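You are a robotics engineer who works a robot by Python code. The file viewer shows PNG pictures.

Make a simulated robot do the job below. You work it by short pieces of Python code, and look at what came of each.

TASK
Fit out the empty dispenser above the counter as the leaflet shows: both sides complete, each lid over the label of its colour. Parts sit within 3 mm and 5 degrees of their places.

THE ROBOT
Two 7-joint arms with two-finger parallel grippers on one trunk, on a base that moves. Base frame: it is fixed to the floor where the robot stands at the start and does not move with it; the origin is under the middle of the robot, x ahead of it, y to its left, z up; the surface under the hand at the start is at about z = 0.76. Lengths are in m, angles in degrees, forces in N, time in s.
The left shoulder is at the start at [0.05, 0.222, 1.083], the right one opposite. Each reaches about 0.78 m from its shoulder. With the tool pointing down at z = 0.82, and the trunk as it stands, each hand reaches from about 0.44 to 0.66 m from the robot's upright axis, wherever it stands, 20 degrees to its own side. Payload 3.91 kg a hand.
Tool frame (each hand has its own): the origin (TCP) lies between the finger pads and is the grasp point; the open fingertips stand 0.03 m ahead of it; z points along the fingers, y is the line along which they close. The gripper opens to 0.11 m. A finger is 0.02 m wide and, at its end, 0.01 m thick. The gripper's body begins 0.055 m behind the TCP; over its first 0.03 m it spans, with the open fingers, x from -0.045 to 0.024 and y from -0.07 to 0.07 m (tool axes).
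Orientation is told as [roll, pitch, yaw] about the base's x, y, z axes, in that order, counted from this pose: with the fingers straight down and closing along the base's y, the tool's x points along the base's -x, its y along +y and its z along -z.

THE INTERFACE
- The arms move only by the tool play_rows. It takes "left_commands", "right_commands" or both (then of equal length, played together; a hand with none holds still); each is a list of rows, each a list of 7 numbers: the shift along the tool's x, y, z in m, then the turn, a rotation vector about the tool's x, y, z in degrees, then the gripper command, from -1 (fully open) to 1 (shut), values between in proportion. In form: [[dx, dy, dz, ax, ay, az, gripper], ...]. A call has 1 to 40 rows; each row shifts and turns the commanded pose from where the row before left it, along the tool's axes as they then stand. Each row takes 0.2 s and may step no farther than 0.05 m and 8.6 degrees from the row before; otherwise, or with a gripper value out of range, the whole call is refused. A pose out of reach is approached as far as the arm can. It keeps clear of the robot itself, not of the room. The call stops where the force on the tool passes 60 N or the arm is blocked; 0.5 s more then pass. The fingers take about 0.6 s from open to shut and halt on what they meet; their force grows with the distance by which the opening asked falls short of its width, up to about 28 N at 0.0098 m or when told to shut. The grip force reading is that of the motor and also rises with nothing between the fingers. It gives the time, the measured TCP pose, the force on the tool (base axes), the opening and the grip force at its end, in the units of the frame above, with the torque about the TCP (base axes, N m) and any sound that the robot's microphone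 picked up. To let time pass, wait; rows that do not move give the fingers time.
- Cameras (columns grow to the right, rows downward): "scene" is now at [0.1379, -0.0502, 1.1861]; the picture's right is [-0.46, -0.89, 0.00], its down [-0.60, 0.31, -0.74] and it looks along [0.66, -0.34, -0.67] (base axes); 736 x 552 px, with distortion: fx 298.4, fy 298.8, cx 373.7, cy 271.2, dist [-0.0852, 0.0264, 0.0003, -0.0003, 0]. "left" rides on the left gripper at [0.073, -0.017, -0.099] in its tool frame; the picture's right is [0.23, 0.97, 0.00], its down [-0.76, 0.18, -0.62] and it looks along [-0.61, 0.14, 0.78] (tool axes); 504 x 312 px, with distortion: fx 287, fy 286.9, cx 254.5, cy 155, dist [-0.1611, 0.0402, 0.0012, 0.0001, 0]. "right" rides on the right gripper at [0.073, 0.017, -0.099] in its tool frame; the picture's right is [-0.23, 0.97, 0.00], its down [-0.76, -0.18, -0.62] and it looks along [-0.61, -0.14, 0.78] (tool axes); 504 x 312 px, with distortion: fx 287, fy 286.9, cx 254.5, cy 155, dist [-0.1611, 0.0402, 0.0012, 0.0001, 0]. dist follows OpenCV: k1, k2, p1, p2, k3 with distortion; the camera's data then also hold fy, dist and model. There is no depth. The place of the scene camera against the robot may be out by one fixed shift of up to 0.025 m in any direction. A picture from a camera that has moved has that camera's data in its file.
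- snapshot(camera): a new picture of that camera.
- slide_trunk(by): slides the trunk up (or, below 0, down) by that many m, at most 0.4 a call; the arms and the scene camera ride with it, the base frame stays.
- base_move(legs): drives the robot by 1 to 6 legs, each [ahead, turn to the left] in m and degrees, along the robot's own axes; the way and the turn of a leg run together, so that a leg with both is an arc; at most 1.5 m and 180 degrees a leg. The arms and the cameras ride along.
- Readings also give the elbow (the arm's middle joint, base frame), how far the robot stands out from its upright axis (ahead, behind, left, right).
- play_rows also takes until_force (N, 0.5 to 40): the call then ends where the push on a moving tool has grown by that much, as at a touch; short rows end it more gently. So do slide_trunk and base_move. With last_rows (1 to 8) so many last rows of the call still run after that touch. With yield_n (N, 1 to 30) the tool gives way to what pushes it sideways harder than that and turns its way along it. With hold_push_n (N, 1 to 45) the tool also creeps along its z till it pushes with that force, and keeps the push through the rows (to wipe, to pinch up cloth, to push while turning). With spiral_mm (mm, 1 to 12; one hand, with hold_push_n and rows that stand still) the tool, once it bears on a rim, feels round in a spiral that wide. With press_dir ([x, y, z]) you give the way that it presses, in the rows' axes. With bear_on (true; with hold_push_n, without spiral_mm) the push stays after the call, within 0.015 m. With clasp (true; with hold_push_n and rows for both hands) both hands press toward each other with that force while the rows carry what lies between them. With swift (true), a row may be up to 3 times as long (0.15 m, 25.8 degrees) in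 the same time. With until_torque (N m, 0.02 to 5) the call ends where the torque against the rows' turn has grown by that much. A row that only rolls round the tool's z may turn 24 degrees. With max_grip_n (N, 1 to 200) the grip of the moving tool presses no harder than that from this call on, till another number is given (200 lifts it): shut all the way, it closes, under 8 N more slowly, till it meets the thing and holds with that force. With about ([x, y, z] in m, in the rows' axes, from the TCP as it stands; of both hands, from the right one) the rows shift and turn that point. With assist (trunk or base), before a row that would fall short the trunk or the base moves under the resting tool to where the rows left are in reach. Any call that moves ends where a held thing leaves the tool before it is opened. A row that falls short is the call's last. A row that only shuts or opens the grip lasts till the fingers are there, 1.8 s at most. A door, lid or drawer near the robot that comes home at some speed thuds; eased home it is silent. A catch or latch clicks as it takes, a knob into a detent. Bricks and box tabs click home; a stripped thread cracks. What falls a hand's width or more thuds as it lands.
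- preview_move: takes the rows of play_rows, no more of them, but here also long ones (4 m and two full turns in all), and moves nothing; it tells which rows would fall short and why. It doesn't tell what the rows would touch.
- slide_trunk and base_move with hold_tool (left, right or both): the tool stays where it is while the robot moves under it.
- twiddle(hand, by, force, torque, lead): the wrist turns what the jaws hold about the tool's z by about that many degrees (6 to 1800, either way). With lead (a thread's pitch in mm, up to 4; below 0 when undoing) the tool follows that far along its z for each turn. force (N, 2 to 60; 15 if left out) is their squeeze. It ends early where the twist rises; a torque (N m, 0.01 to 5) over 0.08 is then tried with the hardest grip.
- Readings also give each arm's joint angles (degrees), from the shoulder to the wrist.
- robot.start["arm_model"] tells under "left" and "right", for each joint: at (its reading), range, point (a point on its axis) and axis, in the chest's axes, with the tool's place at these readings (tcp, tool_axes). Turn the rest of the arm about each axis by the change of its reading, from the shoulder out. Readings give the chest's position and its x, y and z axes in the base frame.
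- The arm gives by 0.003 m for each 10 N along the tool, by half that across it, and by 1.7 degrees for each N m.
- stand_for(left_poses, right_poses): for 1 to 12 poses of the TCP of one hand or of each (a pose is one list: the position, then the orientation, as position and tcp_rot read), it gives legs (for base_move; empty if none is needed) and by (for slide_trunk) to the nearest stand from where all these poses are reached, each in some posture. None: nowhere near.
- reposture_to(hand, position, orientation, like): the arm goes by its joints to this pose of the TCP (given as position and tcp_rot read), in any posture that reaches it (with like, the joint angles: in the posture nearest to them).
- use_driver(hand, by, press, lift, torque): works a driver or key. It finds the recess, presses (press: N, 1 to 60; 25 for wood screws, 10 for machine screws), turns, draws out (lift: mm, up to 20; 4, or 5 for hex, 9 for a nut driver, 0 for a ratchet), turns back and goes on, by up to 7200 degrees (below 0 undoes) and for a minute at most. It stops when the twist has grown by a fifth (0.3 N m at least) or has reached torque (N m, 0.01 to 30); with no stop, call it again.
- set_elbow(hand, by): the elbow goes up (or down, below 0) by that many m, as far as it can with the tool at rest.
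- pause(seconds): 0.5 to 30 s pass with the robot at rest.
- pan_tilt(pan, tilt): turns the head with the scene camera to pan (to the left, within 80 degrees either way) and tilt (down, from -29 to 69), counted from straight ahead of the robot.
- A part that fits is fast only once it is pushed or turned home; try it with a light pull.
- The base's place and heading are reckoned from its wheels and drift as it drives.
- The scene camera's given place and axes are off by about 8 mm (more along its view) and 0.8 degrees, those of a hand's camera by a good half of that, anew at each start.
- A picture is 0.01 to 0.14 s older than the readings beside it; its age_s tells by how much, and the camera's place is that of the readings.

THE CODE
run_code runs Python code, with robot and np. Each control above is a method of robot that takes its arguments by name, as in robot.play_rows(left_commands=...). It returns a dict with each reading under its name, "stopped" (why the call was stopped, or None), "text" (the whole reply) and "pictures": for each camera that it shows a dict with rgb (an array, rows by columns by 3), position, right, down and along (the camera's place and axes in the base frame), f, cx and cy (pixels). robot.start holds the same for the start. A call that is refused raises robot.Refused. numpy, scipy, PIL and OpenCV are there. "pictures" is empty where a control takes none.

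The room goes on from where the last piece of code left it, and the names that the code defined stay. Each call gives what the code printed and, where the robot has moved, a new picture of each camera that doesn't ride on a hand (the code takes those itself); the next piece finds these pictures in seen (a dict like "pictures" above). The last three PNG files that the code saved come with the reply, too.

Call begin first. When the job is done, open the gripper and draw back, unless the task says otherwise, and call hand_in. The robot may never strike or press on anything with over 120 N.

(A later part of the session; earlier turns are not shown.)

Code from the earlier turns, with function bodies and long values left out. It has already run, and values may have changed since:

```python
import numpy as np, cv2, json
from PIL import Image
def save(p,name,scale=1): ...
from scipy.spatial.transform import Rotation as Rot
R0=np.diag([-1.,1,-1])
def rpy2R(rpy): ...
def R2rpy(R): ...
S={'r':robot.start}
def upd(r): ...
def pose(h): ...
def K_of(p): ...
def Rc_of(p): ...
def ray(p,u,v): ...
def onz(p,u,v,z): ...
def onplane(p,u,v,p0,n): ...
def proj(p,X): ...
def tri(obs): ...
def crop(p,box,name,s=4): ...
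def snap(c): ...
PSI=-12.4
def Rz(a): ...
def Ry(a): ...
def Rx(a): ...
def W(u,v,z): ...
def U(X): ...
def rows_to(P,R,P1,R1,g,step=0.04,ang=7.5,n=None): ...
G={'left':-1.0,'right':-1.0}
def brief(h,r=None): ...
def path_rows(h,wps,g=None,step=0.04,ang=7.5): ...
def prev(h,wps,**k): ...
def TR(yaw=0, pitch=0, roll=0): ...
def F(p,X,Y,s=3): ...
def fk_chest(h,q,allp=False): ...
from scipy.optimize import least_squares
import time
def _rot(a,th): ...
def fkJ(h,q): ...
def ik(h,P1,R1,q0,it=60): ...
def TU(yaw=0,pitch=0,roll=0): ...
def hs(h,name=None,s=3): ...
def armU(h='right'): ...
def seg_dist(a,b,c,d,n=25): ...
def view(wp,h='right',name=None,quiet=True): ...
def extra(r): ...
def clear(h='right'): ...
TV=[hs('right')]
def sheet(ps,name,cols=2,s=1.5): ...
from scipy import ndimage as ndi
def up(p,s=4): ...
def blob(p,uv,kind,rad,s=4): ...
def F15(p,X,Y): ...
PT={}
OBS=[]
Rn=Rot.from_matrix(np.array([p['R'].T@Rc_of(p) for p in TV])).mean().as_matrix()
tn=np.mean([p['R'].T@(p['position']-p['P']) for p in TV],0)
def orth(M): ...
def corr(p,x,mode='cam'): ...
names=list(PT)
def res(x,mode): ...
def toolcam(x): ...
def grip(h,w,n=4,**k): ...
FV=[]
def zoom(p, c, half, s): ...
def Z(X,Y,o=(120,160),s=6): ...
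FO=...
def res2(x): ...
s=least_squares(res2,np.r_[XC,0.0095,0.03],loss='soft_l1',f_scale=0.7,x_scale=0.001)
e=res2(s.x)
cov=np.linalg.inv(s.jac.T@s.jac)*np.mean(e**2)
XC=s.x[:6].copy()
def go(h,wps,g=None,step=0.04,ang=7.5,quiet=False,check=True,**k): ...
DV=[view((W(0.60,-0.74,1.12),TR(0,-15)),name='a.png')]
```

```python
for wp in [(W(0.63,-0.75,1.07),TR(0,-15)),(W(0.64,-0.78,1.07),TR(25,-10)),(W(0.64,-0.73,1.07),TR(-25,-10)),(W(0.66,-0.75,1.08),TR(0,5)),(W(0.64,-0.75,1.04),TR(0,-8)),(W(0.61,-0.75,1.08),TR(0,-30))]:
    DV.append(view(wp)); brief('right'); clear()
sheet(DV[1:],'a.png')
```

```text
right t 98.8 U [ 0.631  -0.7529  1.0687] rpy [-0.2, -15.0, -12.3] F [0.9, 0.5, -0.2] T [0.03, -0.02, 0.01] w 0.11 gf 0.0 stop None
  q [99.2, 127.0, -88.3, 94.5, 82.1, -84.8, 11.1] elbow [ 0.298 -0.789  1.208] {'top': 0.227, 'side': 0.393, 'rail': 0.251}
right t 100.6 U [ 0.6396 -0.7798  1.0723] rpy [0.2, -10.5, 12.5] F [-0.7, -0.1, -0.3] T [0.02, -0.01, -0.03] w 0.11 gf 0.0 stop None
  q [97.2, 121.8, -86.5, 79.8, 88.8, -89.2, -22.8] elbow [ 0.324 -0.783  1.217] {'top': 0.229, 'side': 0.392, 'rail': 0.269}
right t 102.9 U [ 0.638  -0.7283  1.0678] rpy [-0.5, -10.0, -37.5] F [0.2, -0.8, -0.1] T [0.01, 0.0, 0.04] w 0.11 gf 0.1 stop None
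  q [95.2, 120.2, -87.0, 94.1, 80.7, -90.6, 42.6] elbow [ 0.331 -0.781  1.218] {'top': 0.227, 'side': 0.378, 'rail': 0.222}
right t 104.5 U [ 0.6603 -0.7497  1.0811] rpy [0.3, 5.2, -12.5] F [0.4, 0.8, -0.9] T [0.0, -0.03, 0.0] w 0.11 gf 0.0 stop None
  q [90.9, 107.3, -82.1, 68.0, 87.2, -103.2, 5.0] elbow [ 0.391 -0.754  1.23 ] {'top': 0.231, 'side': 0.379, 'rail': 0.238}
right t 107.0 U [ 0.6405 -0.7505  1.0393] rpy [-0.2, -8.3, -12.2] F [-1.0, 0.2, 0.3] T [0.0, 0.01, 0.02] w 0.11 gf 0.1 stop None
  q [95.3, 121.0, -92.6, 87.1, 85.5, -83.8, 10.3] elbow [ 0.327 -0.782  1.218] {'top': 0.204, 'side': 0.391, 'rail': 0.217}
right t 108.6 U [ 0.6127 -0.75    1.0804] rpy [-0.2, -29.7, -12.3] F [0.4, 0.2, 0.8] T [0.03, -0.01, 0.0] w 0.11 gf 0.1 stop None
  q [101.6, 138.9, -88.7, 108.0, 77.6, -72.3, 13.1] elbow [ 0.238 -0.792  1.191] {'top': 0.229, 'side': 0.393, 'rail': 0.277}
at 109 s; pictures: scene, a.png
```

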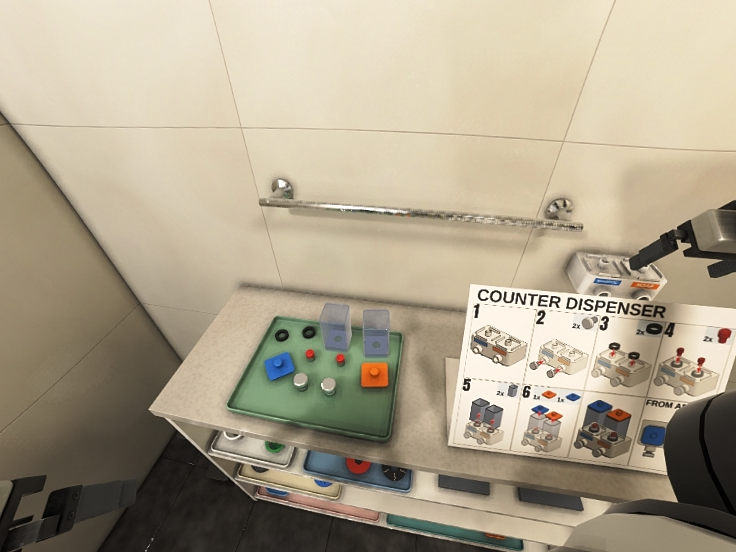

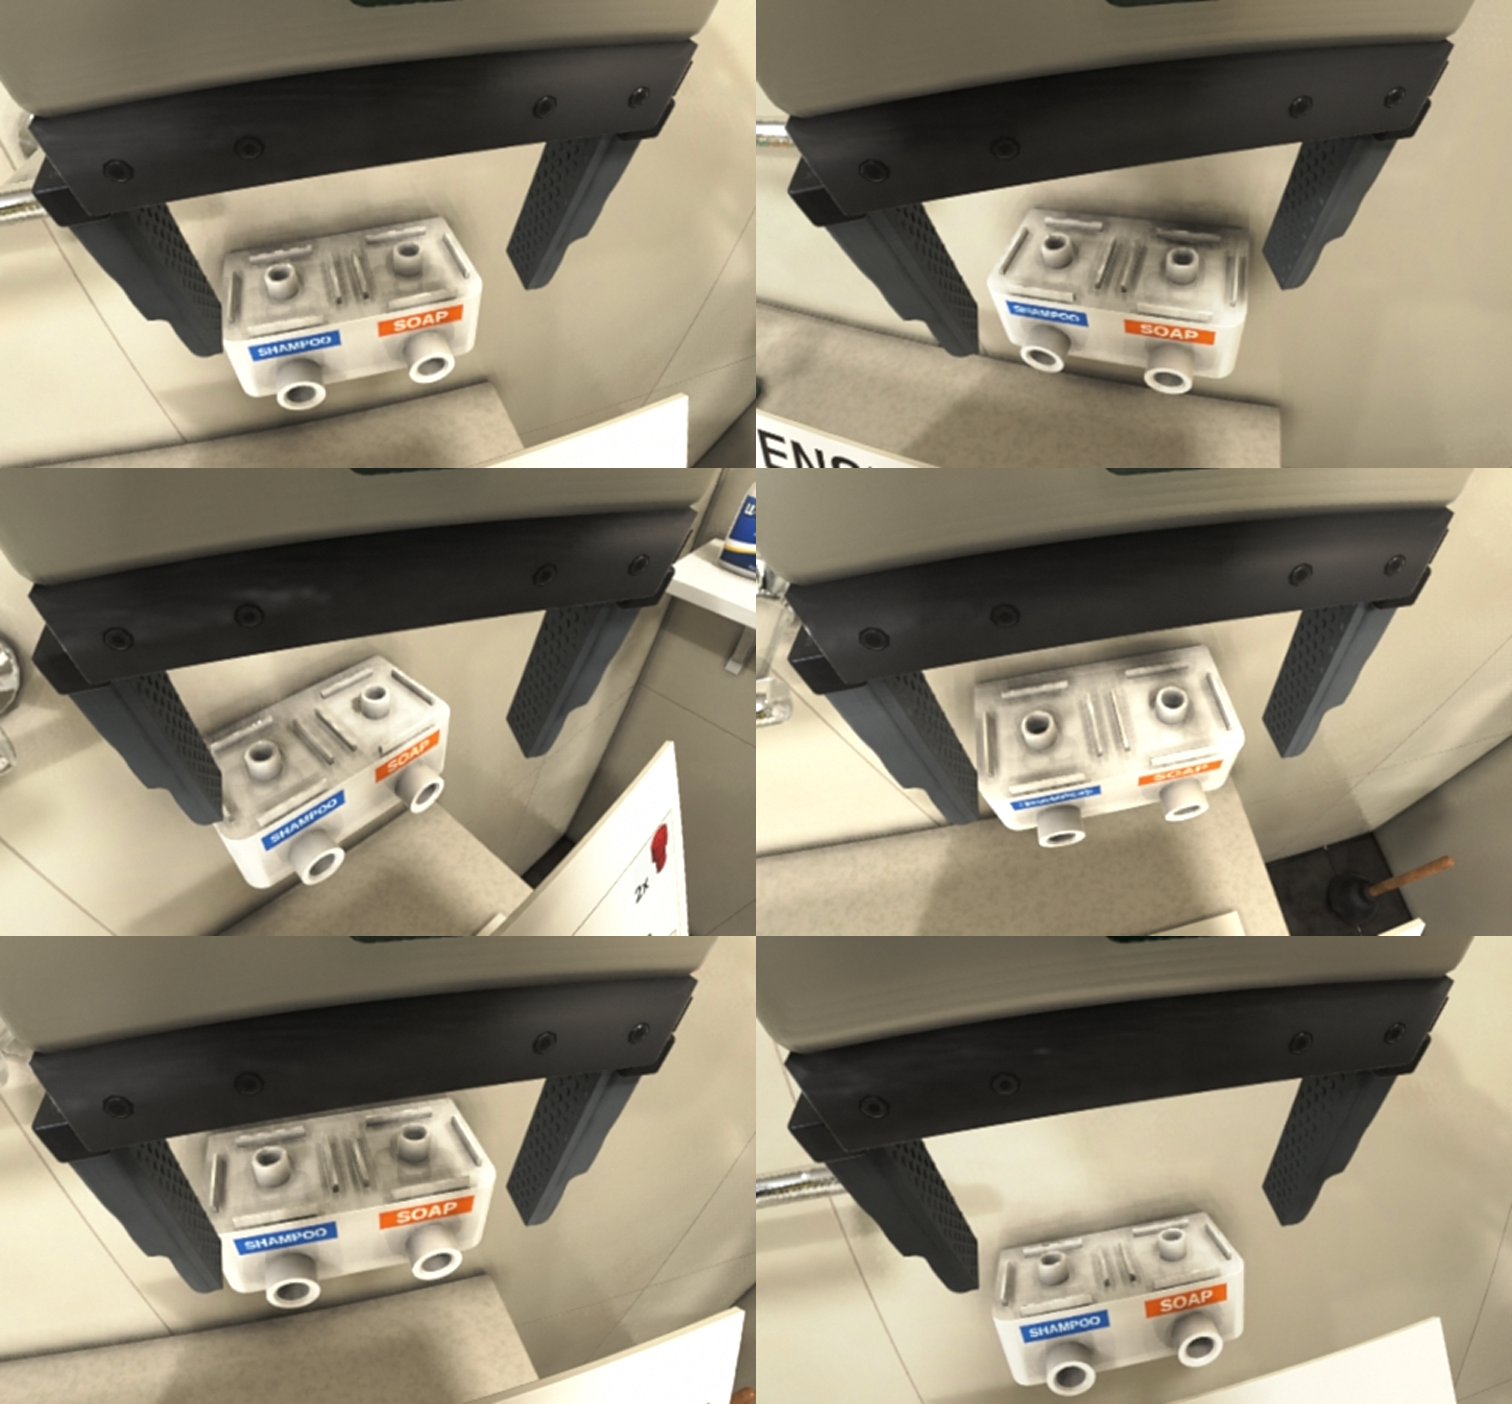

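```python
def C_(p): return corr(p,XC)
DC=[C_(p) for p in DV]
ini={'spL':[F15(DC[1],279,273),F15(DC[2],1055,243),F15(DC[3],260,753),F15(DC[4],1037,724),F15(DC[5],267,1159),F15(DC[6],1051,1261)],
'spR':[F15(DC[1],409,248),F15(DC[2],1182,258),F15(DC[3],376,694),F15(DC[4],1173,698),F15(DC[5],415,1134),F15(DC[6],1172,1238)],
'slL':[F15(DC[1],301,394),F15(DC[2],1042,358),F15(DC[3],322,864),F15(DC[4],1061,836),F15(DC[5],293,1292),F15(DC[6],1070,1378)],
'slR':[F15(DC[1],432,368),F15(DC[2],1168,379),F15(DC[3],426,794),F15(DC[4],1186,810),F15(DC[5],436,1265),F15(DC[6],1200,1349)],
'lfTRback':[F15(DC[1],683,394),F15(DC[3],668,741),F15(DC[4],1420,919),F15(DC[5],738,1307),F15(DC[6],1437,1317)],
'wallR':[F15(DC[1],441,217),F15(DC[2],1252,230),F15(DC[3],378,655),F15(DC[4],1206,644),F15(DC[6],1203,1211)],
'labBL':[F15(DC[1],248,346),F15(DC[2],1005,300),F15(DC[3],261,838),F15(DC[5],233,1240),F15(DC[6],1020,1327)],
'labOR':[F15(DC[1],463,305),F15(DC[2],1215,331),F15(DC[3],440,729),F15(DC[4],1223,760),F15(DC[5],475,1195),F15(DC[6],1227,1284)]}
DP={}
for n,o in ini.items():
    X,e=tri(o); DP[n]=X; print(n,U(X),np.round(e,4))
def gray(p):
    if 'g' not in p: p['g']=cv2.GaussianBlur(p['rgb'].astype(np.float32).mean(2),(0,0),0.4)
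    return p['g']
def samp(img,uv): return ndi.map_coordinates(img,[uv[:,1],uv[:,0]],order=3,mode='nearest')
def circ_pts(C,n,r,th):
    n=np.array(n,float); a=np.cross(n,[0.3,0.5,0.8]); a/=np.linalg.norm(a); b=np.cross(n,a)
    return C+r*(np.cos(th)[:,None]*a+np.sin(th)[:,None]*b)
def edge_obs(p,img,P3a,P3b,sign,win=2.5,minc=4):
    # P3a: points on the curve, P3b: points slightly outside
    uv=proj(p,P3a); t=np.roll(uv,-1,0)-np.roll(uv,1,0); nr=np.c_[t[:,1],-t[:,0]]; nr/=np.linalg.norm(nr,axis=1)[:,None]
    nr*=np.sign(((proj(p,P3b)-uv)*nr).sum(1))[:,None]
    ss=np.arange(-win,win+.01,0.1); pts=(uv[:,None]+nr[:,None]*ss[None,:,None]).reshape(-1,2)
    val=samp(img,pts).reshape(len(uv),-1); g=np.gradient(val,0.1,axis=1); g=g*sign if sign else np.abs(g)
    k=g.argmax(1); ok=(k>0)&(k<len(ss)-1)&(g.max(1)>minc)
    return uv+nr*ss[k][:,None],nr,ok
TH=np.linspace(0,2*np.pi,40,endpoint=False)
def fit_circle(ps,C,n,r,sign,win=2.0,its=3,fixr=False):
    for it in range(its):
        ob=[edge_obs(p,gray(p),circ_pts(C,n,r,TH),circ_pts(C,n,r*1.05,TH),sign,win) for p in ps]
        f=lambda x:np.concatenate([(((proj(p,circ_pts(x[:3],n,r if fixr else x[3],TH))-e)*nr).sum(1))[ok] for p,(e,nr,ok) in zip(ps,ob)])
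        s=least_squares(f,np.r_[C,r],loss='soft_l1',f_scale=0.3,x_scale=0.001); C=s.x[:3]; r=r if fixr else s.x[3]
    return C,r,np.sqrt(np.mean(s.fun**2)),ob
eu,ev,ez=W(1,0,0),W(0,1,0),W(0,0,1)
for n,nn,r in [('spL',ez,0.005),('spR',ez,0.005),('slL',eu,0.008),('slR',eu,0.008)]:
    C,r,e,ob=fit_circle(DC,DP[n],nn,r,+1); DP[n]=C; print(n,U(C),r,e)
    C,r,e,ob=fit_circle(DC,DP[n],nn,r+(0.003 if n[1]=='p' else 0.0045),-1,win=1.5); print('   outer',U(C),r,e)
```

```text
spL [ 0.7211 -0.7113  0.9928] [0.0002 0.0011 0.001  0.0008 0.0017 0.0021]
spR [ 0.72   -0.7883  0.9937] [0.001  0.0015 0.0003 0.001  0.0015 0.0022]
slL [ 0.6715 -0.7116  0.944 ] [0.0002 0.0013 0.0005 0.0003 0.0018 0.0014]
slR [ 0.6711 -0.788   0.9438] [0.0009 0.0008 0.0004 0.0005 0.0016 0.0013]
lfTRback [ 0.58   -0.8488  1.0251] [0.0007 0.0006 0.0006 0.0022 0.0009]
wallR [ 0.7679 -0.8269  0.9782] [0.0012 0.0008 0.0002 0.0006 0.0004]
labBL [ 0.6861 -0.6894  0.9758] [0.0002 0.0012 0.0005 0.0017 0.0021]
labOR [ 0.6852 -0.8103  0.9762] [0.0006 0.0007 0.0002 0.0004 0.0021 0.0017]
spL [ 0.7205 -0.7112  0.9936] 0.005969417556844597 0.872258434444022
   outer [ 0.7199 -0.7115  0.9937] 0.00924885049756352 0.7281576088959795
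spR [ 0.7201 -0.788   0.9941] 0.006201738492807836 0.7683850505970613
   outer [ 0.7195 -0.7878  0.9943] 0.009023466668723624 0.6666006485606097
slL [ 0.6707 -0.7115  0.945 ] 0.008166454886947103 0.7546953478124608
   outer [ 0.67   -0.7115  0.9443] 0.013657046224384978 0.6707162034017333
slR [ 0.6706 -0.7877  0.9451] 0.008086137332174522 0.7030910670070541
   outer [ 0.6696 -0.7876  0.9449] 0.01361484389116434 0.6747580430546237
at 109 s; pictures: none, as the robot has not moved
```

```python
def to_tray(Rend=None):
    P,R=pose('right'); u=U(P)
    wps=[(W(0.60,u[1],max(1.14,u[2])),TR(0,-15)),(W(0.59,-0.50,1.15),TR(0,-15)),(W(0.56,-0.30,1.12),TR(0,-15))]
    go('right',wps); clear()
to_tray()
if armU()[3][2]<1.28: upd(robot.set_elbow(hand='right',by=0.06)); clear()
grip('right',0.0,n=1,max_grip_n=10)
go('right',[(W(0.47,-0.20,0.95),TR(0,-5)),(W(0.445,-0.245,0.83),TR(0,0))]); clear()
```

```text
right t 112.0 U [ 0.5574 -0.3008  1.1236] rpy [0.2, -15.1, -12.5] F [-0.2, 0.7, -0.4] T [0.0, -0.04, 0.01] w 0.11 gf 0.1 stop None
  q [84.7, 63.8, -69.5, 116.9, 79.4, -106.3, 93.5] elbow [ 0.525 -0.579  1.23 ] {'top': 0.213, 'side': 0.248, 'rail': 0.23}
  q [113.5, 64.8, -103.2, 116.9, 87.4, -93.8, 94.8] elbow [ 0.518 -0.591  1.287] {'top': 0.271, 'side': 0.282, 'rail': 0.277}
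right t 121.6 U [ 0.4469 -0.2464  0.8279] rpy [-0.5, -0.3, -12.2] F [0.0, -0.1, -0.4] T [0.01, 0.01, 0.0] w 0.0001 gf 10.1 stop None
  q [74.7, 42.3, -114.9, 103.1, 68.4, -60.1, 113.4] elbow [ 0.527 -0.476  1.171] {'top': 0.117, 'side': 0.117, 'rail': 0.191}
at 122 s; pictures: scene
```

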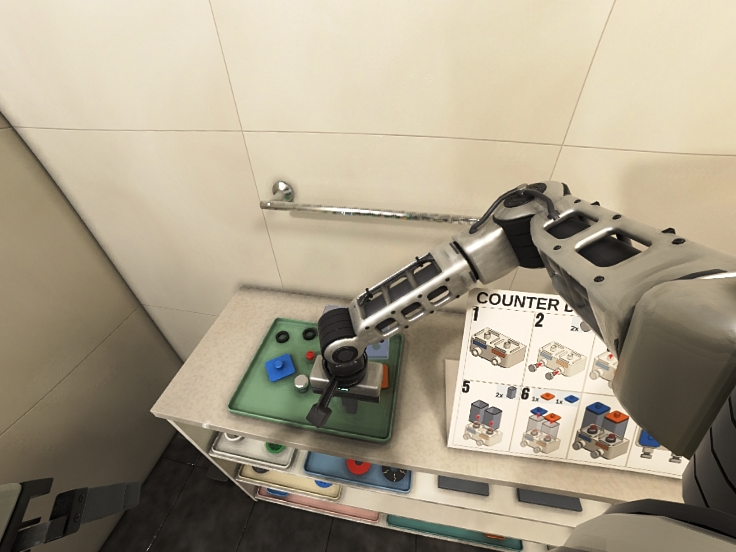

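```python
LT=(np.array([0.578,-0.425,1.025]),np.array([0.578,-0.85,1.025])); LL=(np.array([0.578,-0.425,1.025]),np.array([0.415,-0.425,0.76]))
print(U(S['r']['chest position']))
r=upd(robot.set_elbow(hand='right',by=0.05)); extra(r); clear()
def rel(h,d,R1=None,step=0.04,ang=7.5,tail=0,quiet=False,**k):
    P,R=pose(h); rows=rows_to(P,R,P+np.array(d,float),R if R1 is None else R1,G[h],step,ang)+[[0,0,0,0,0,0,G[h]]]*tail
    r=upd(robot.play_rows(**{h+'_commands':rows},**k))
    if not quiet: brief(h)
    extra(r); return r
def campose(h='right'):
    p=snap(h); Rt=orth(Rc_of(p))@Rn.T; return np.array(p['position'])-Rt@tn, Rt
rel('right',[0,0,-0.025]); print(U(campose()[0]))
rel('right',[0,0,-0.03],step=0.0015,until_force=3); 
upd(robot.pause(seconds=0.6)); brief('right'); print(U(campose()[0])); clear()
rel('right',[0,0,0.05]); print(U(campose()[0]))
```

```text
[ 0.0468 -0.3736  1.2403]
  q [90.0, 34.4, -135.8, 103.8, 76.4, -46.3, 119.1] elbow [ 0.529 -0.432  1.222] {'top': 0.157, 'side': 0.157, 'rail': 0.207}
right t 123.5 U [ 0.4461 -0.2462  0.8028] rpy [-0.4, -0.1, -12.3] F [0.1, -0.2, 0.1] T [-0.02, -0.01, -0.02] w 0.0001 gf 9.5 stop None
[ 0.448  -0.246   0.8031]
right t 125.7 U [ 0.4455 -0.2462  0.7944] rpy [-0.4, -0.2, -12.3] F [-0.4, -1.9, 0.4] T [0.0, 0.01, -0.01] w 0.0001 gf 9.9 stop stopped in row 9 (right hand): the force on the tool changed by as much as was asked; the commanded pose now lies on the row's line, as far along as the tool got
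["stopped in row 9 (right hand): the force on the tool changed by as much as was asked; the commanded pose now lies on the row's line, as far along as the tool got"]
right t 126.3 U [ 0.4466 -0.2445  0.794 ] rpy [-0.4, -0.2, -12.3] F [0.1, 0.1, 0.4] T [0.01, 0.0, 0.03] w 0.0001 gf 10.2 stop None
[ 0.4463 -0.2463  0.7929]
  q [77.6, 37.0, -124.8, 98.7, 69.7, -51.4, 116.3] elbow [ 0.526 -0.45   1.171] {'top': 0.123, 'side': 0.123, 'rail': 0.191}
right t 127.2 U [ 0.4467 -0.2473  0.8439] rpy [-0.3, -0.1, -12.2] F [-0.1, 0.2, 0.9] T [0.0, 0.01, -0.02] w 0.0001 gf 9.8 stop None
[ 0.4469 -0.2465  0.8435]
at 127 s; pictures: scene
```

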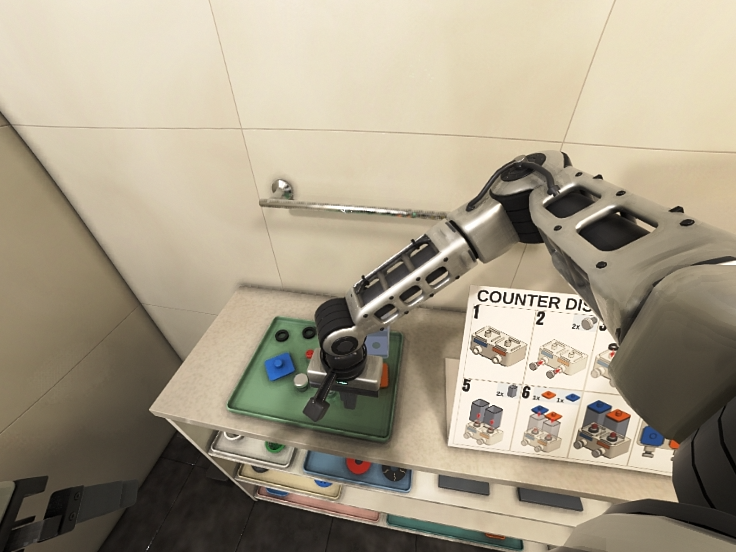

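```python
rel('right',[0,0,-0.046],tail=3); print(U(campose()[0]))
for i in range(7):
    r=rel('right',[0,0,-0.0015],tail=3); print(U(campose()[0]))
    if r['right_wrist_force'][2]>5: break
pT=hs('right','a.png'); clear()
rel('right',[0,0,0.05])
```

```text
right t 128.3 U [ 0.4462 -0.2472  0.7991] rpy [-0.3, -0.2, -12.3] F [-0.8, 0.1, 0.0] T [0.0, 0.01, 0.02] w 0.0001 gf 9.6 stop None
[ 0.4461 -0.2475  0.7982]
right t 129.2 U [ 0.4459 -0.2468  0.7973] rpy [-0.3, -0.2, -12.3] F [0.2, 0.1, 0.1] T [0.04, 0.01, 0.0] w 0.0001 gf 10.5 stop None
[ 0.446  -0.2473  0.7971]
right t 130.1 U [ 0.4456 -0.2464  0.796 ] rpy [-0.3, -0.2, -12.3] F [-0.1, 0.0, -0.5] T [-0.02, -0.03, 0.01] w 0.0001 gf 9.6 stop None
[ 0.4449 -0.2473  0.7942]
right t 131.0 U [ 0.4452 -0.2456  0.7937] rpy [-0.3, -0.1, -12.3] F [-1.1, -0.2, 0.2] T [-0.01, -0.01, 0.0] w 0.0001 gf 9.7 stop None
[ 0.4454 -0.246   0.7932]
right t 131.9 U [ 0.4454 -0.2458  0.7935] rpy [-0.2, -0.1, -12.3] F [1.1, 1.7, 3.0] T [0.01, 0.0, -0.05] w 0.0001 gf 9.7 stop None
[ 0.4459 -0.2471  0.7929]
right t 132.8 U [ 0.4454 -0.2459  0.7935] rpy [-0.2, 0.0, -12.3] F [-0.9, 1.6, 7.9] T [0.1, 0.02, -0.01] w 0.0001 gf 9.3 stop None
[ 0.4459 -0.2471  0.7929]
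  q [77.3, 37.4, -124.4, 98.7, 69.7, -51.3, 115.8] elbow [ 0.526 -0.452  1.17 ] {'top': 0.122, 'side': 0.122, 'rail': 0.191}
right t 133.7 U [ 0.4466 -0.2454  0.8401] rpy [-0.4, -0.2, -12.4] F [0.7, 0.7, -0.4] T [-0.05, 0.01, 0.02] w 0.0001 gf 9.1 stop None
at 134 s; pictures: scene, a.png
```

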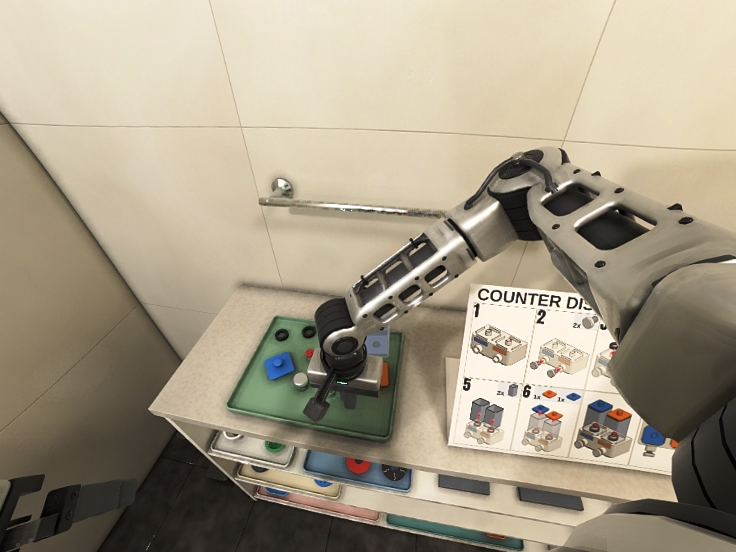

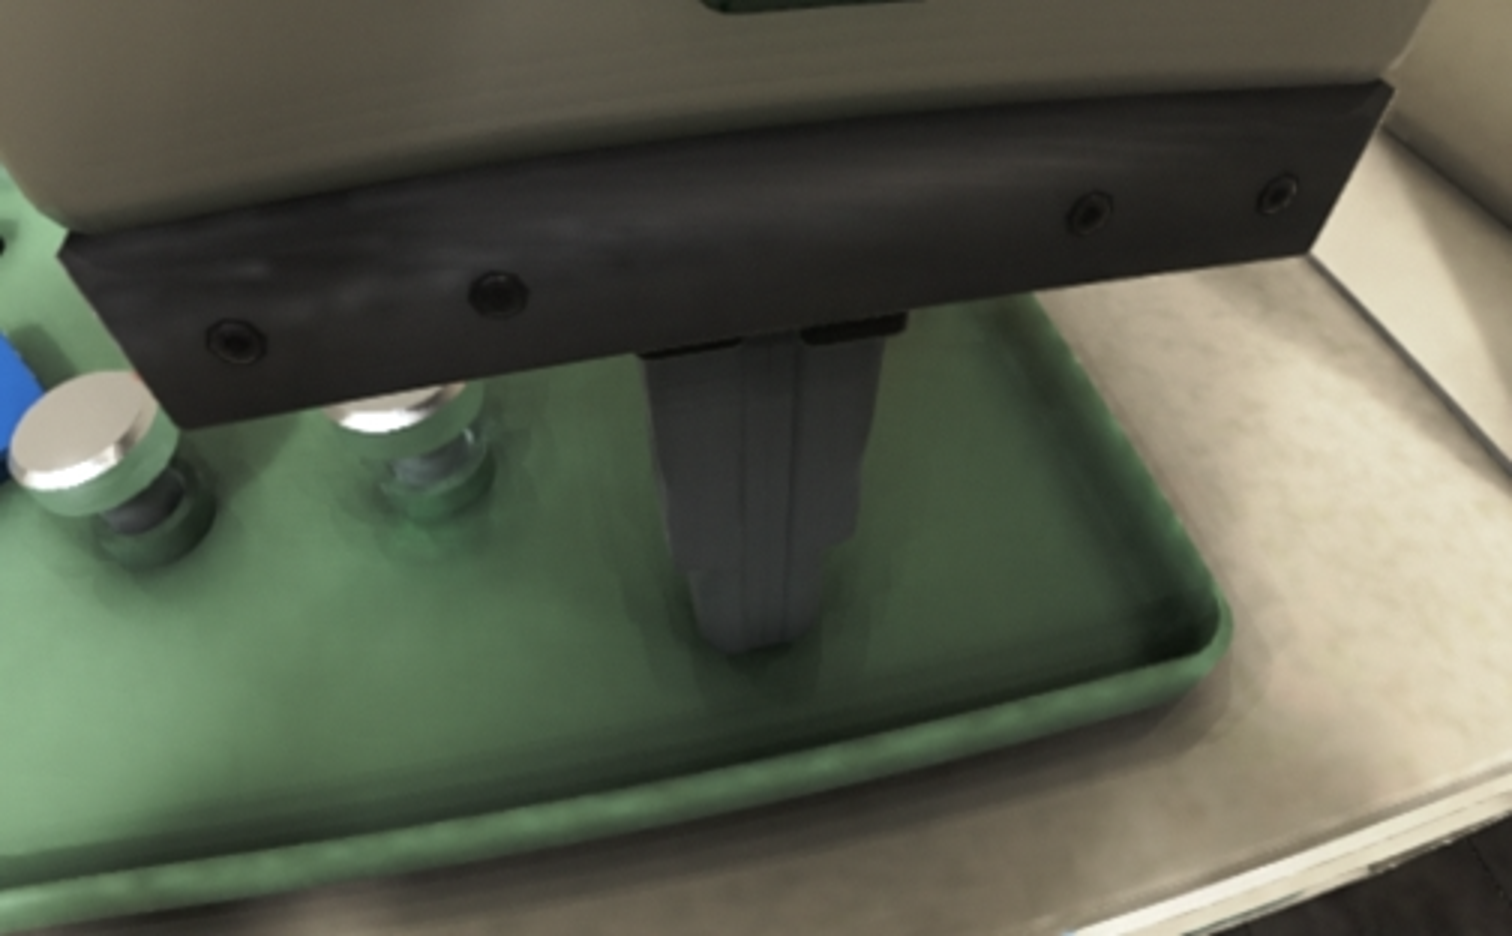

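```python
def center2d(p,C,n,r,sign,win=2.5):
    # shift the circle across the line of sight to fit this one view; returns the 3D centre
    for it in range(3):
        e,nr,ok=edge_obs(p,gray(p),circ_pts(C,n,r,TH),circ_pts(C,n,r*1.05,TH),sign,win)
        B=np.array([p['right'],p['down']]).T
        s=least_squares(lambda x:(((proj(p,circ_pts(C+B@x[:2],n,r*(1+x[2]*50),TH))-e)*nr).sum(1))[ok],np.zeros(3),loss='soft_l1',f_scale=0.3,x_scale=0.001)
        C=C+B@s.x[:2]; win=min(win,2.0)
    return C,np.sqrt(np.mean(s.fun**2))
HOLE={'spL':(ez,0.006),'spR':(ez,0.006),'slL':(eu,0.0081),'slR':(eu,0.0081)}
OB2=[(i,n,uv) for i,n,uv,a in OBS]
VW=TV[:8]+DV
for j,p in enumerate(DC):
    for n,(nn,r) in HOLE.items():
        C,e=center2d(p,DP[n],nn,r,+1,win=3.5); OB2.append((8+j,n,proj(p,C)[0])); print(j,n,(U(C)-U(DP[n]))*1000,round(e,2))
for n in ['labBL','labOR','lfTRback']:
    for p,u,v in ini[n]:
        j=[k for k in range(len(DC)) if DC[k] is p][0]; OB2.append((8+j,n,np.array([u,v])))
```

```text
0 spL [0.4375 1.7128 0.2122] 0.14
0 spR [0.387  2.2725 0.0282] 0.13
0 slL [0.4657 2.0588 0.1762] 0.19
0 slR [0.4609 2.2484 0.1301] 0.16
1 spL [-0.0438 -0.2282 -0.0076] 0.41
1 spR [ 0.0002 -0.0122  0.0029] 0.16
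1 slL [ 0.0296 -0.1488  0.0711] 0.3
1 slR [ 0.0015  0.0805 -0.0155] 0.17
2 spL [-0.2447  0.7812 -0.0396] 0.17
2 spR [-0.3302  1.0299 -0.0605] 0.3
2 slL [-0.311   0.2863 -0.256 ] 0.26
2 slR [-0.2444  0.6083 -0.0896] 0.2
3 spL [ 0.6467 -0.1534  0.6839] 0.63
3 spR [0.4001 0.018  0.3493] 0.2
3 slL [0.4841 0.3057 0.2369] 0.24
3 slR [0.3798 0.2724 0.1646] 0.4
4 spL [-0.0299 -0.8075  0.106 ] 0.33
4 spR [ 0.0431 -0.4347  0.0946] 0.16
4 slL [-0.166  -0.678  -0.0005] 0.61
4 slR [ 0.0067 -0.7383  0.1185] 0.4
5 spL [1.6054 0.3117 1.5893] 0.63
5 spR [1.5595 0.714  1.465 ] 0.23
5 slL [1.714  0.2757 1.7078] 0.17
5 slR [1.729  0.8491 1.6132] 0.22
6 spL [-0.4205 -1.6618 -0.4237] 0.23
6 spR [-0.3443 -0.9205 -0.5011] 0.35
6 slL [-0.3303 -1.5563 -0.2449] 0.12
6 slR [-0.2014 -1.1098 -0.0931] 0.13
at 134 s; pictures: none, as the robot has not moved
```

```python
ALL={**PT,**{n:DP[n] for n in ['spL','spR','slL','slR','labBL','labOR','lfTRback']}}; nm=list(ALL)
def tp(p):
    Rt=orth(Rc_of(p))@Rn.T; return np.array(p['position'])-Rt@tn,Rt
def mk(p,P,Rt,x):
    Rc=Rt@Rot.from_rotvec(x[3:6]).as_matrix()@Rn; q=dict(p); q.update(position=P+Rt@(tn+x[:3]),right=Rc[:,0],down=Rc[:,1],along=Rc[:,2],TP=P,TR=Rt); return q
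base=[tp(p) for p in VW]; nv=len(VW); npnt=len(nm)
def res3(x,sp=0.0006,sr=np.radians(0.1)):
    X=x[9:9+3*npnt].reshape(-1,3); D=x[9+3*npnt:].reshape(-1,6); out=[]
    for i,p in enumerate(VW):
        P=base[i][0]+D[i,:3]; Rt=Rot.from_rotvec(D[i,3:]).as_matrix()@base[i][1]; q=mk(p,P,Rt,x)
        o=[(n,uv) for k,n,uv in OB2 if k==i]
        out.append(((proj(q,[X[nm.index(n)] for n,uv in o])-np.array([uv for n,uv in o]))/0.35).ravel())
        out.append(D[i,:3]/sp); out.append(D[i,3:]/sr); out.append((P-p['P'])/sp); out.append(Rot.from_matrix(Rt@p['R'].T).as_rotvec()/sr)
    tc=toolcam(x); out.append(((proj(tc,[[sx*x[6],y+np.sign(y)*x[8],x[7]] for sx,y,uv in FO])-np.array([uv for _,_,uv in FO]))/0.35).ravel())
    return np.concatenate(out)
x0=np.r_[XC,0.0098,0.028,0.0005,np.concatenate([ALL[n] for n in nm]),np.zeros(6*nv)]
t0=time.time(); s=least_squares(res3,x0,loss='soft_l1',f_scale=1.5,x_scale=0.001,max_nfev=12); print(time.time()-t0)
cov=np.linalg.inv(s.jac.T@s.jac)
print(np.sqrt(np.mean(s.fun**2)),s.x[:3]*1000,np.degrees(s.x[3:6]),s.x[6:9]*1000,'sd',np.sqrt(np.diag(cov))[:9]*1000); print(s.fun[-20:])
for n,X in zip(nm,s.x[9:9+3*npnt].reshape(-1,3)): print(n,U(X))
D=s.x[9+3*npnt:].reshape(-1,6)
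for i in range(nv): print(i,U(D[i,:3])*1000,np.degrees(D[i,3:]),U(base[i][0]+D[i,:3]-VW[i]['P'])*1000)
sBA=s
```

```text
7.649957656860352
0.7356377084506593 [  3.4472   1.2111 -10.6597] [-0.2543  0.0793 -0.3601] [ 9.8866 26.4181  0.8452] sd [0.4892 0.414  1.2418 2.184  2.6315 2.0026 0.1397 1.157  0.1497]
[ 0.0405  2.539   0.8906 -0.0232  0.1253  2.0976 -0.1121 -0.3985 -0.6237
  0.6126 -0.1683 -3.6751  0.1974  0.4649 -0.0903 -0.6257 -0.5055 -1.825
  0.0712 -0.1387]
v1 [ 0.5584 -0.1247  0.7827]
v2 [ 0.5585 -0.1952  0.7825]
r1 [ 0.6089 -0.0322  0.7651]
r2 [ 0.6274 -0.0965  0.7669]
b1 [ 0.4881 -0.1299  0.7949]
b2 [ 0.4879 -0.1902  0.7947]
h1 [ 0.6159 -0.1742  0.7734]
h2 [ 0.6145 -0.2667  0.773 ]
spL [ 0.7202 -0.7113  0.9939]
spR [ 0.7198 -0.788   0.9941]
slL [ 0.6705 -0.7114  0.9447]
slR [ 0.6704 -0.7878  0.9447]
labBL [ 0.6854 -0.689   0.9755]
labOR [ 0.6849 -0.8106  0.9754]
lfTRback [ 0.5784 -0.8483  1.0252]
0 [-0.5587 -0.0846  0.0432] [ 0.0237 -0.035   0.0276] [0.6181 0.008  0.0254]
1 [-0.6669  0.1278 -0.4864] [-0.015  -0.0095  0.004 ] [ 1.2432 -0.3547  0.5588]
2 [-0.2316  0.4749  0.455 ] [ 0.0021  0.0371 -0.0409] [ 0.0675 -0.0018 -0.4063]
3 [ 0.3564 -0.5273 -0.3307] [0.0037 0.0127 0.0092] [-0.3167  0.0578  0.2048]
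4 [-0.0631  0.458  -0.0682] [-0.0167 -0.0087 -0.0208] [-0.3734 -0.5787  0.4594]
5 [ 0.2916 -0.2961  0.6179] [ 0.0038 -0.0093 -0.0151] [-0.1862  1.2877  0.166 ]
6 [ 0.2273 -0.4216  0.1084] [0.0023 0.0036 0.0688] [ 0.0282  0.7972 -1.1307]
7 [ 0.4199  0.0094 -0.6236] [-0.033   0.0035 -0.0252] [-1.1481 -0.3352  0.1361]
8 [-0.3215 -1.5403  0.4437] [-0.0788  0.0527 -0.0085] [ 0.4883 -1.6787 -0.0839]
9 [0.3456 0.1716 0.4574] [-0.0597  0.0495  0.0188] [-0.5812  0.0427  0.5446]
10 [ 0.2675 -0.543   0.6391] [-0.0121 -0.0084 -0.0045] [-0.1697  0.4908 -0.9421]
11 [ 0.0776 -0.5312 -0.5024] [-0.0107  0.0033  0.0519] [0.114  0.6571 0.2092]
12 [0.2095 0.5339 0.8544] [0.0257 0.0274 0.0352] [-0.1089  0.4209 -0.8864]
13 [-2.0152 -0.3955 -0.5477] [-0.0032 -0.0605 -0.0427] [ 0.357  -0.1651 -0.5147]
14 [-0.0895  1.3053  1.4799] [ 0.0632 -0.0336 -0.0124] [ 0.5134  0.0273 -0.6348]
at 134 s; pictures: none, as the robot has not moved
```

```python
XC=sBA.x[:6].copy()
for n,X in zip(nm,sBA.x[9:9+3*npnt].reshape(-1,3)): ALL[n]=X.copy()
Dv=sBA.x[9+3*npnt:].reshape(-1,6)
VC=[mk(p,base[i][0]+Dv[i,:3],Rot.from_rotvec(Dv[i,3:]).as_matrix()@base[i][1],XC) for i,p in enumerate(VW)]
def C_(p):
    P,Rt=tp(p); return mk(p,(P+p['P'])/2,orth(Rt*0.7+p['R']*0.3),XC)
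def look(name=None,settle=True):
    if settle: upd(robot.pause(seconds=0.5))
    return C_(hs('right',name))
def ortho(p,z,ur,vr,res=0.0003,grid=0.02):
    us=np.arange(ur[1],ur[0],-res); vs=np.arange(vr[1],vr[0],-res); UU,VV=np.meshgrid(us,vs,indexing='ij')
    X=np.c_[UU.ravel(),VV.ravel(),np.full(UU.size,z)]@Rz(PSI).T
    Xc=(X-p['position'])@Rc_of(p); x=Xc[:,:2]/Xc[:,2:]; r2=(x**2).sum(1); k=p['dist']; bad=(Xc[:,2]<0.01)|(r2>2)
    f=1+k[0]*r2+k[1]*r2**2; xd=x[:,0]*f+2*k[2]*x[:,0]*x[:,1]+k[3]*(r2+2*x[:,0]**2); yd=x[:,1]*f+k[2]*(r2+2*x[:,1]**2)+2*k[3]*x[:,0]*x[:,1]
    mx=(xd*p['f']+p['cx']); my=(yd*p['fy']+p['cy']); mx[bad]=-9
    im=cv2.remap(p['rgb'],mx.reshape(UU.shape).astype(np.float32),my.reshape(UU.shape).astype(np.float32),cv2.INTER_CUBIC)
    if grid:
        for u in np.arange(np.ceil(ur[0]/grid)*grid,ur[1],grid):
            y=int(round((ur[1]-u)/res)); cv2.putText(im,'%.3f'%u,(0,y-2),0,0.4,(255,0,255),1)
            for v in np.arange(np.ceil(vr[0]/grid)*grid,vr[1],grid):
                x_=int(round((vr[1]-v)/res)); cv2.drawMarker(im,(x_,y),(255,0,255),cv2.MARKER_CROSS,6,1)
        for v in np.arange(np.ceil(vr[0]/grid)*grid,vr[1],grid):
            cv2.putText(im,'%.2f'%v,(int((vr[1]-v)/res)-15,12),0,0.4,(255,0,255),1)
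    return im
Image.fromarray(ortho(VC[3],0.774,(0.38,0.68),(-0.34,0.03))).save('a.png')
Image.fromarray(ortho(VC[0],0.774,(0.38,0.68),(-0.34,0.03))).save('b.png')
```

```text
at 134 s; pictures: a.png, b.png
```

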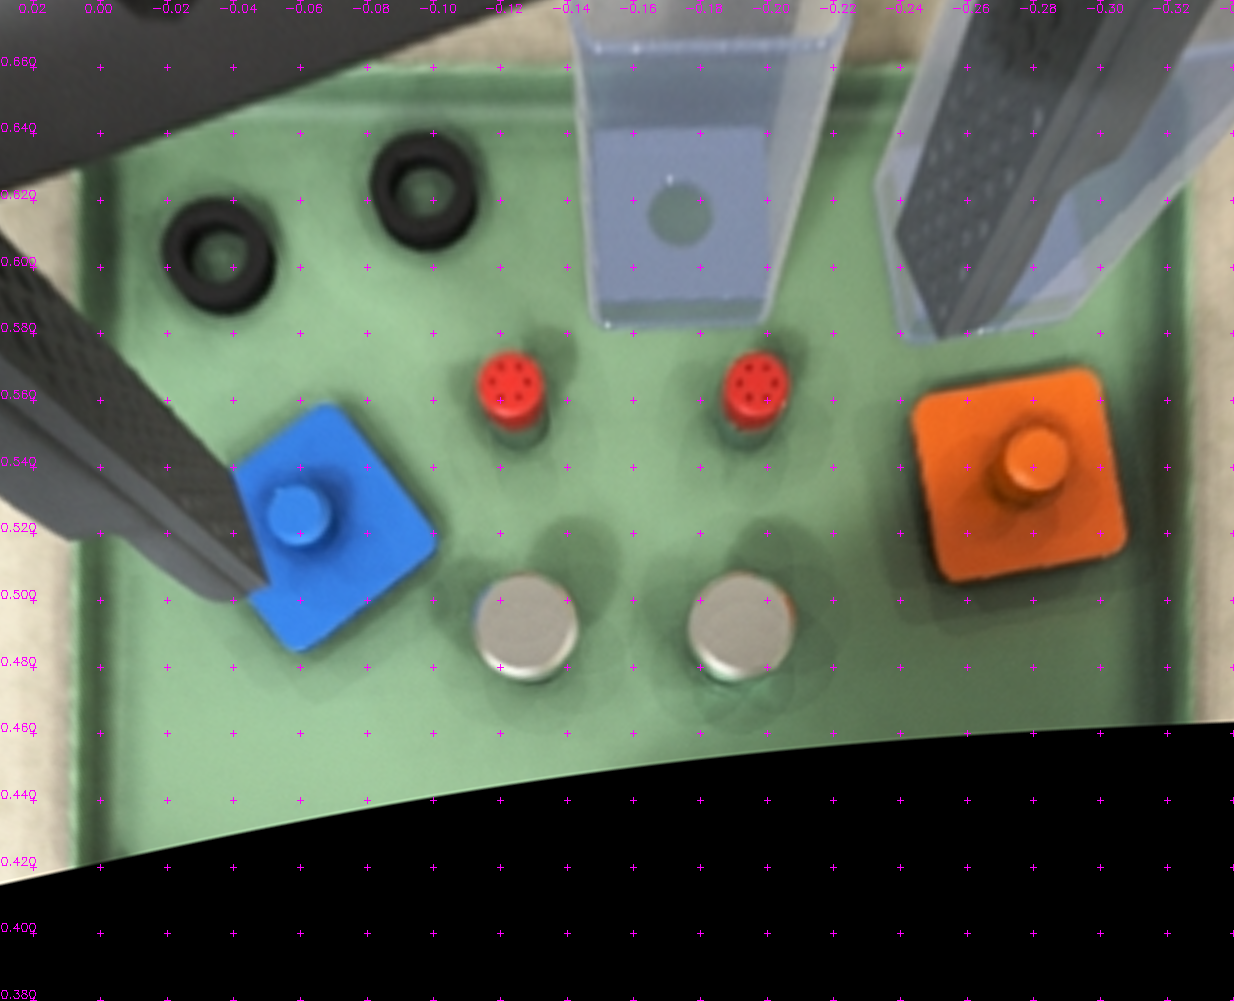

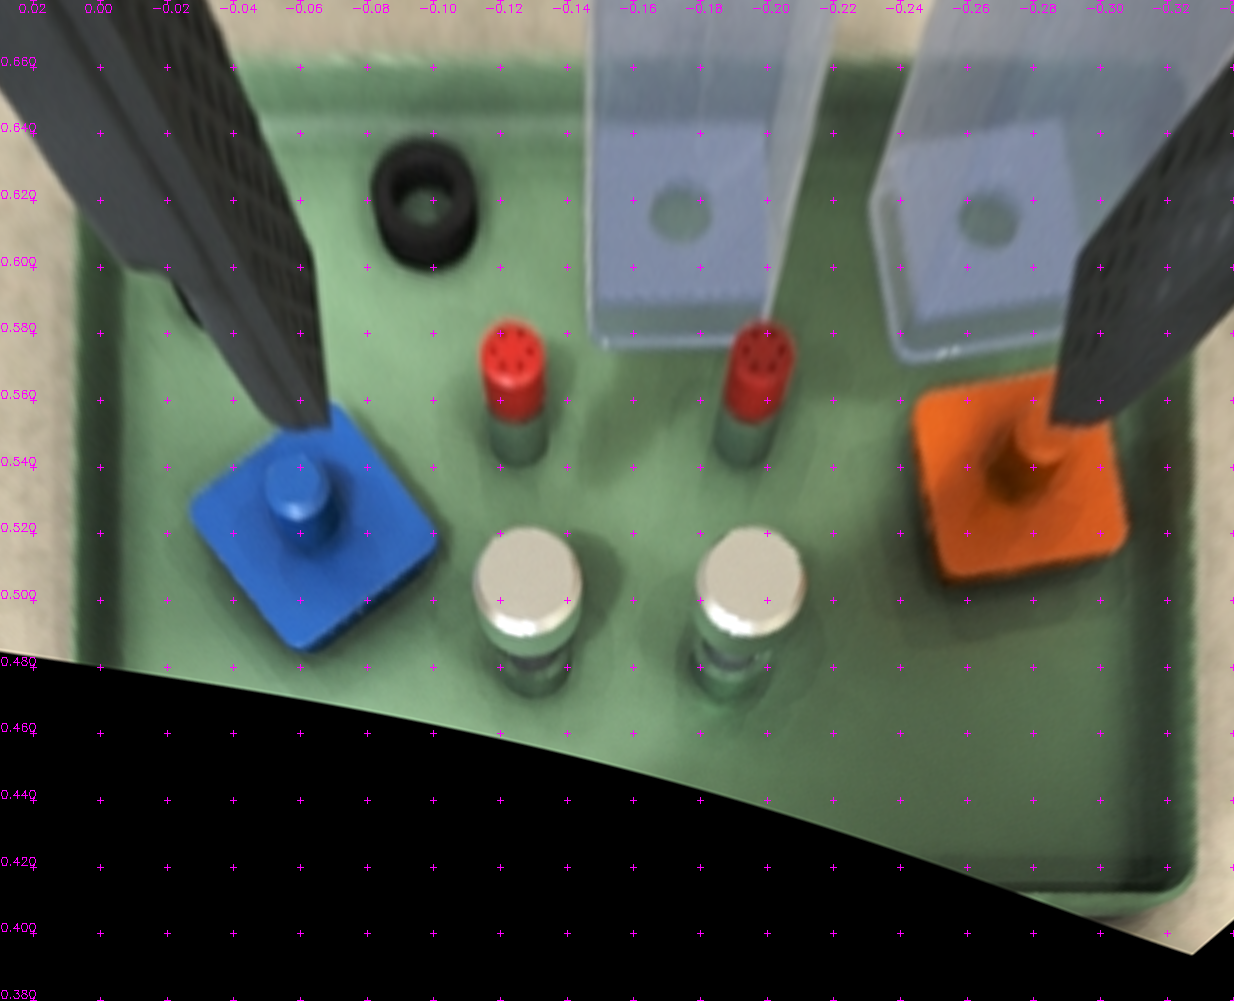

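```python
def at(X,R,g):  # TCP position that puts tool point g at X
    return np.array(X)-R@np.array(g,float)
def curpose():
    P,Rt=campose(); P2,R2=pose('right'); return (P+P2)/2,orth(0.7*Rt+0.3*R2)
def fine(P1,R1,step=0.01,tail=2,**k):
    P,R=curpose(); rows=rows_to(P,R,np.array(P1),R1,G['right'],step,5)+[[0,0,0,0,0,0,G['right']]]*tail
    r=upd(robot.play_rows(right_commands=rows,**k)); extra(r); return r
def state(g=None):
    P,R=curpose(); r=S['r']
    e=Rot.from_matrix(Rz(-PSI)@R@R0).as_euler('xyz',degrees=True)
    print('  TCP',U(P),'pt',None if g is None else U(P+R@np.array(g)),'rpy',np.round(e,1),'F',np.round(U(r['right_wrist_force']),1),'T',np.round(U(r['right_torque']),2),'w',r['right_grip_width'],'gf',r['right_finger_force'])
def overlay(p,curves,name,box=(120,90,400,312),s=5):
    im=cv2.resize(p['rgb'][::-1,::-1][box[1]:box[3],box[0]:box[2]],None,fx=s,fy=s,interpolation=cv2.INTER_CUBIC)
    for c in curves:
        uv=proj(p,c); xy=(np.c_[503-uv[:,0]-box[0],311-uv[:,1]-box[1]]+.5)*s-.5
        for x,y in xy: cv2.circle(im,(int(round(x)),int(round(y))),1,(255,0,255),-1)
    Image.fromarray(im).save(name)
gB=np.array([0.002,0,0.021])
Hb1=ALL['b1']-ez*0.0055
Rp=TR(0,12)
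grip('right',0.046,max_grip_n=20)
go('right',[(W(0.46,-0.20,0.87),TR(0,5)),(at(Hb1+ez*0.035,Rp,gB),Rp)]); clear()
fine(at(Hb1+ez*0.02,Rp,gB),Rp); state(gB)
p=look()
overlay(p,[circ_pts(ALL['b1']-ez*0.002,ez,0.014,TH),circ_pts(ALL['b1']-ez*0.011,ez,0.014,TH)],'a.png')
```

```text
right t 136.4 U [ 0.494  -0.1315  0.8458] rpy [-0.2, 12.1, -12.3] F [0.3, -0.3, -0.7] T [0.01, -0.01, -0.03] w 0.0463 gf 0.0 stop None
  q [78.1, 24.5, -111.1, 66.7, 103.6, -63.1, 82.1] elbow [ 0.507 -0.384  1.166] {'top': 0.159, 'side': 0.159, 'rail': 0.162}
  TCP [ 0.4949 -0.1286  0.8286] pt [ 0.4886 -0.1286  0.8085] rpy [-0.1 12.   0.1] F [0.  0.4 0.4] T [0.   0.   0.01] w 0.0463 gf 0.0
at 138 s; pictures: scene, a.png
```

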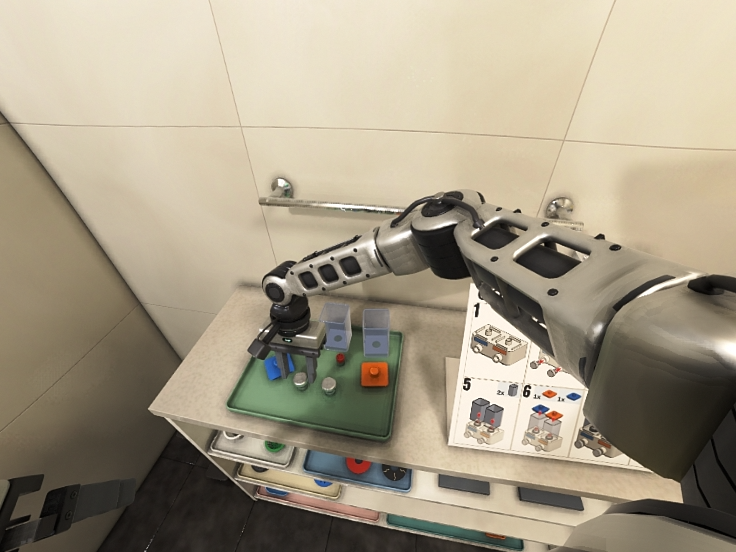

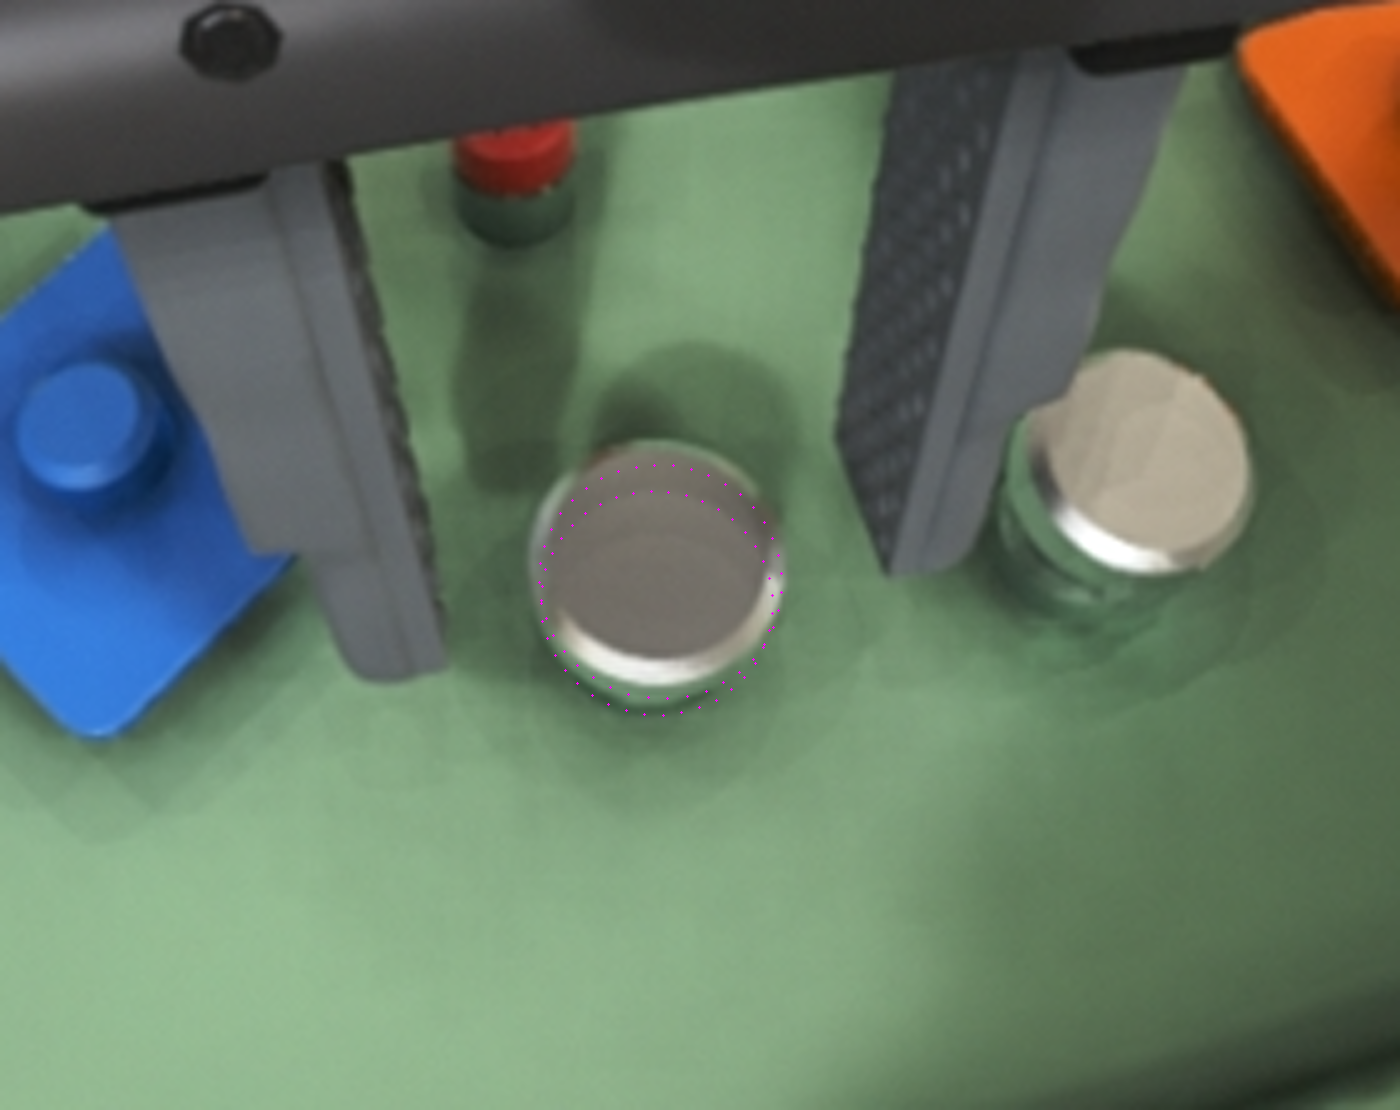

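```python
def btn_curves(T,a):  # T top-face centre, a unit vector toward the stem tip
    return [circ_pts(T,a,0.013,TH),circ_pts(T+a*0.002,a,0.015,TH),circ_pts(T+a*0.011,a,0.015,TH),circ_pts(T+a*0.022,a,0.0075,TH[::2]),circ_pts(T+a*0.034,a,0.0075,TH[::2])]
T1=W(0.4888,-0.1299,0.797); T2=W(0.4886,-0.1902,0.797)
overlay(C_(TV[8]),btn_curves(T1,-ez)+btn_curves(T2,-ez),'b.png',box=(180,160,340,270),s=8)
overlay(p,btn_curves(T1,-ez)[:3]+btn_curves(T2,-ez)[:3],'a.png',box=(200,140,390,250),s=7)
```

```text
at 138 s; pictures: b.png, a.png
```

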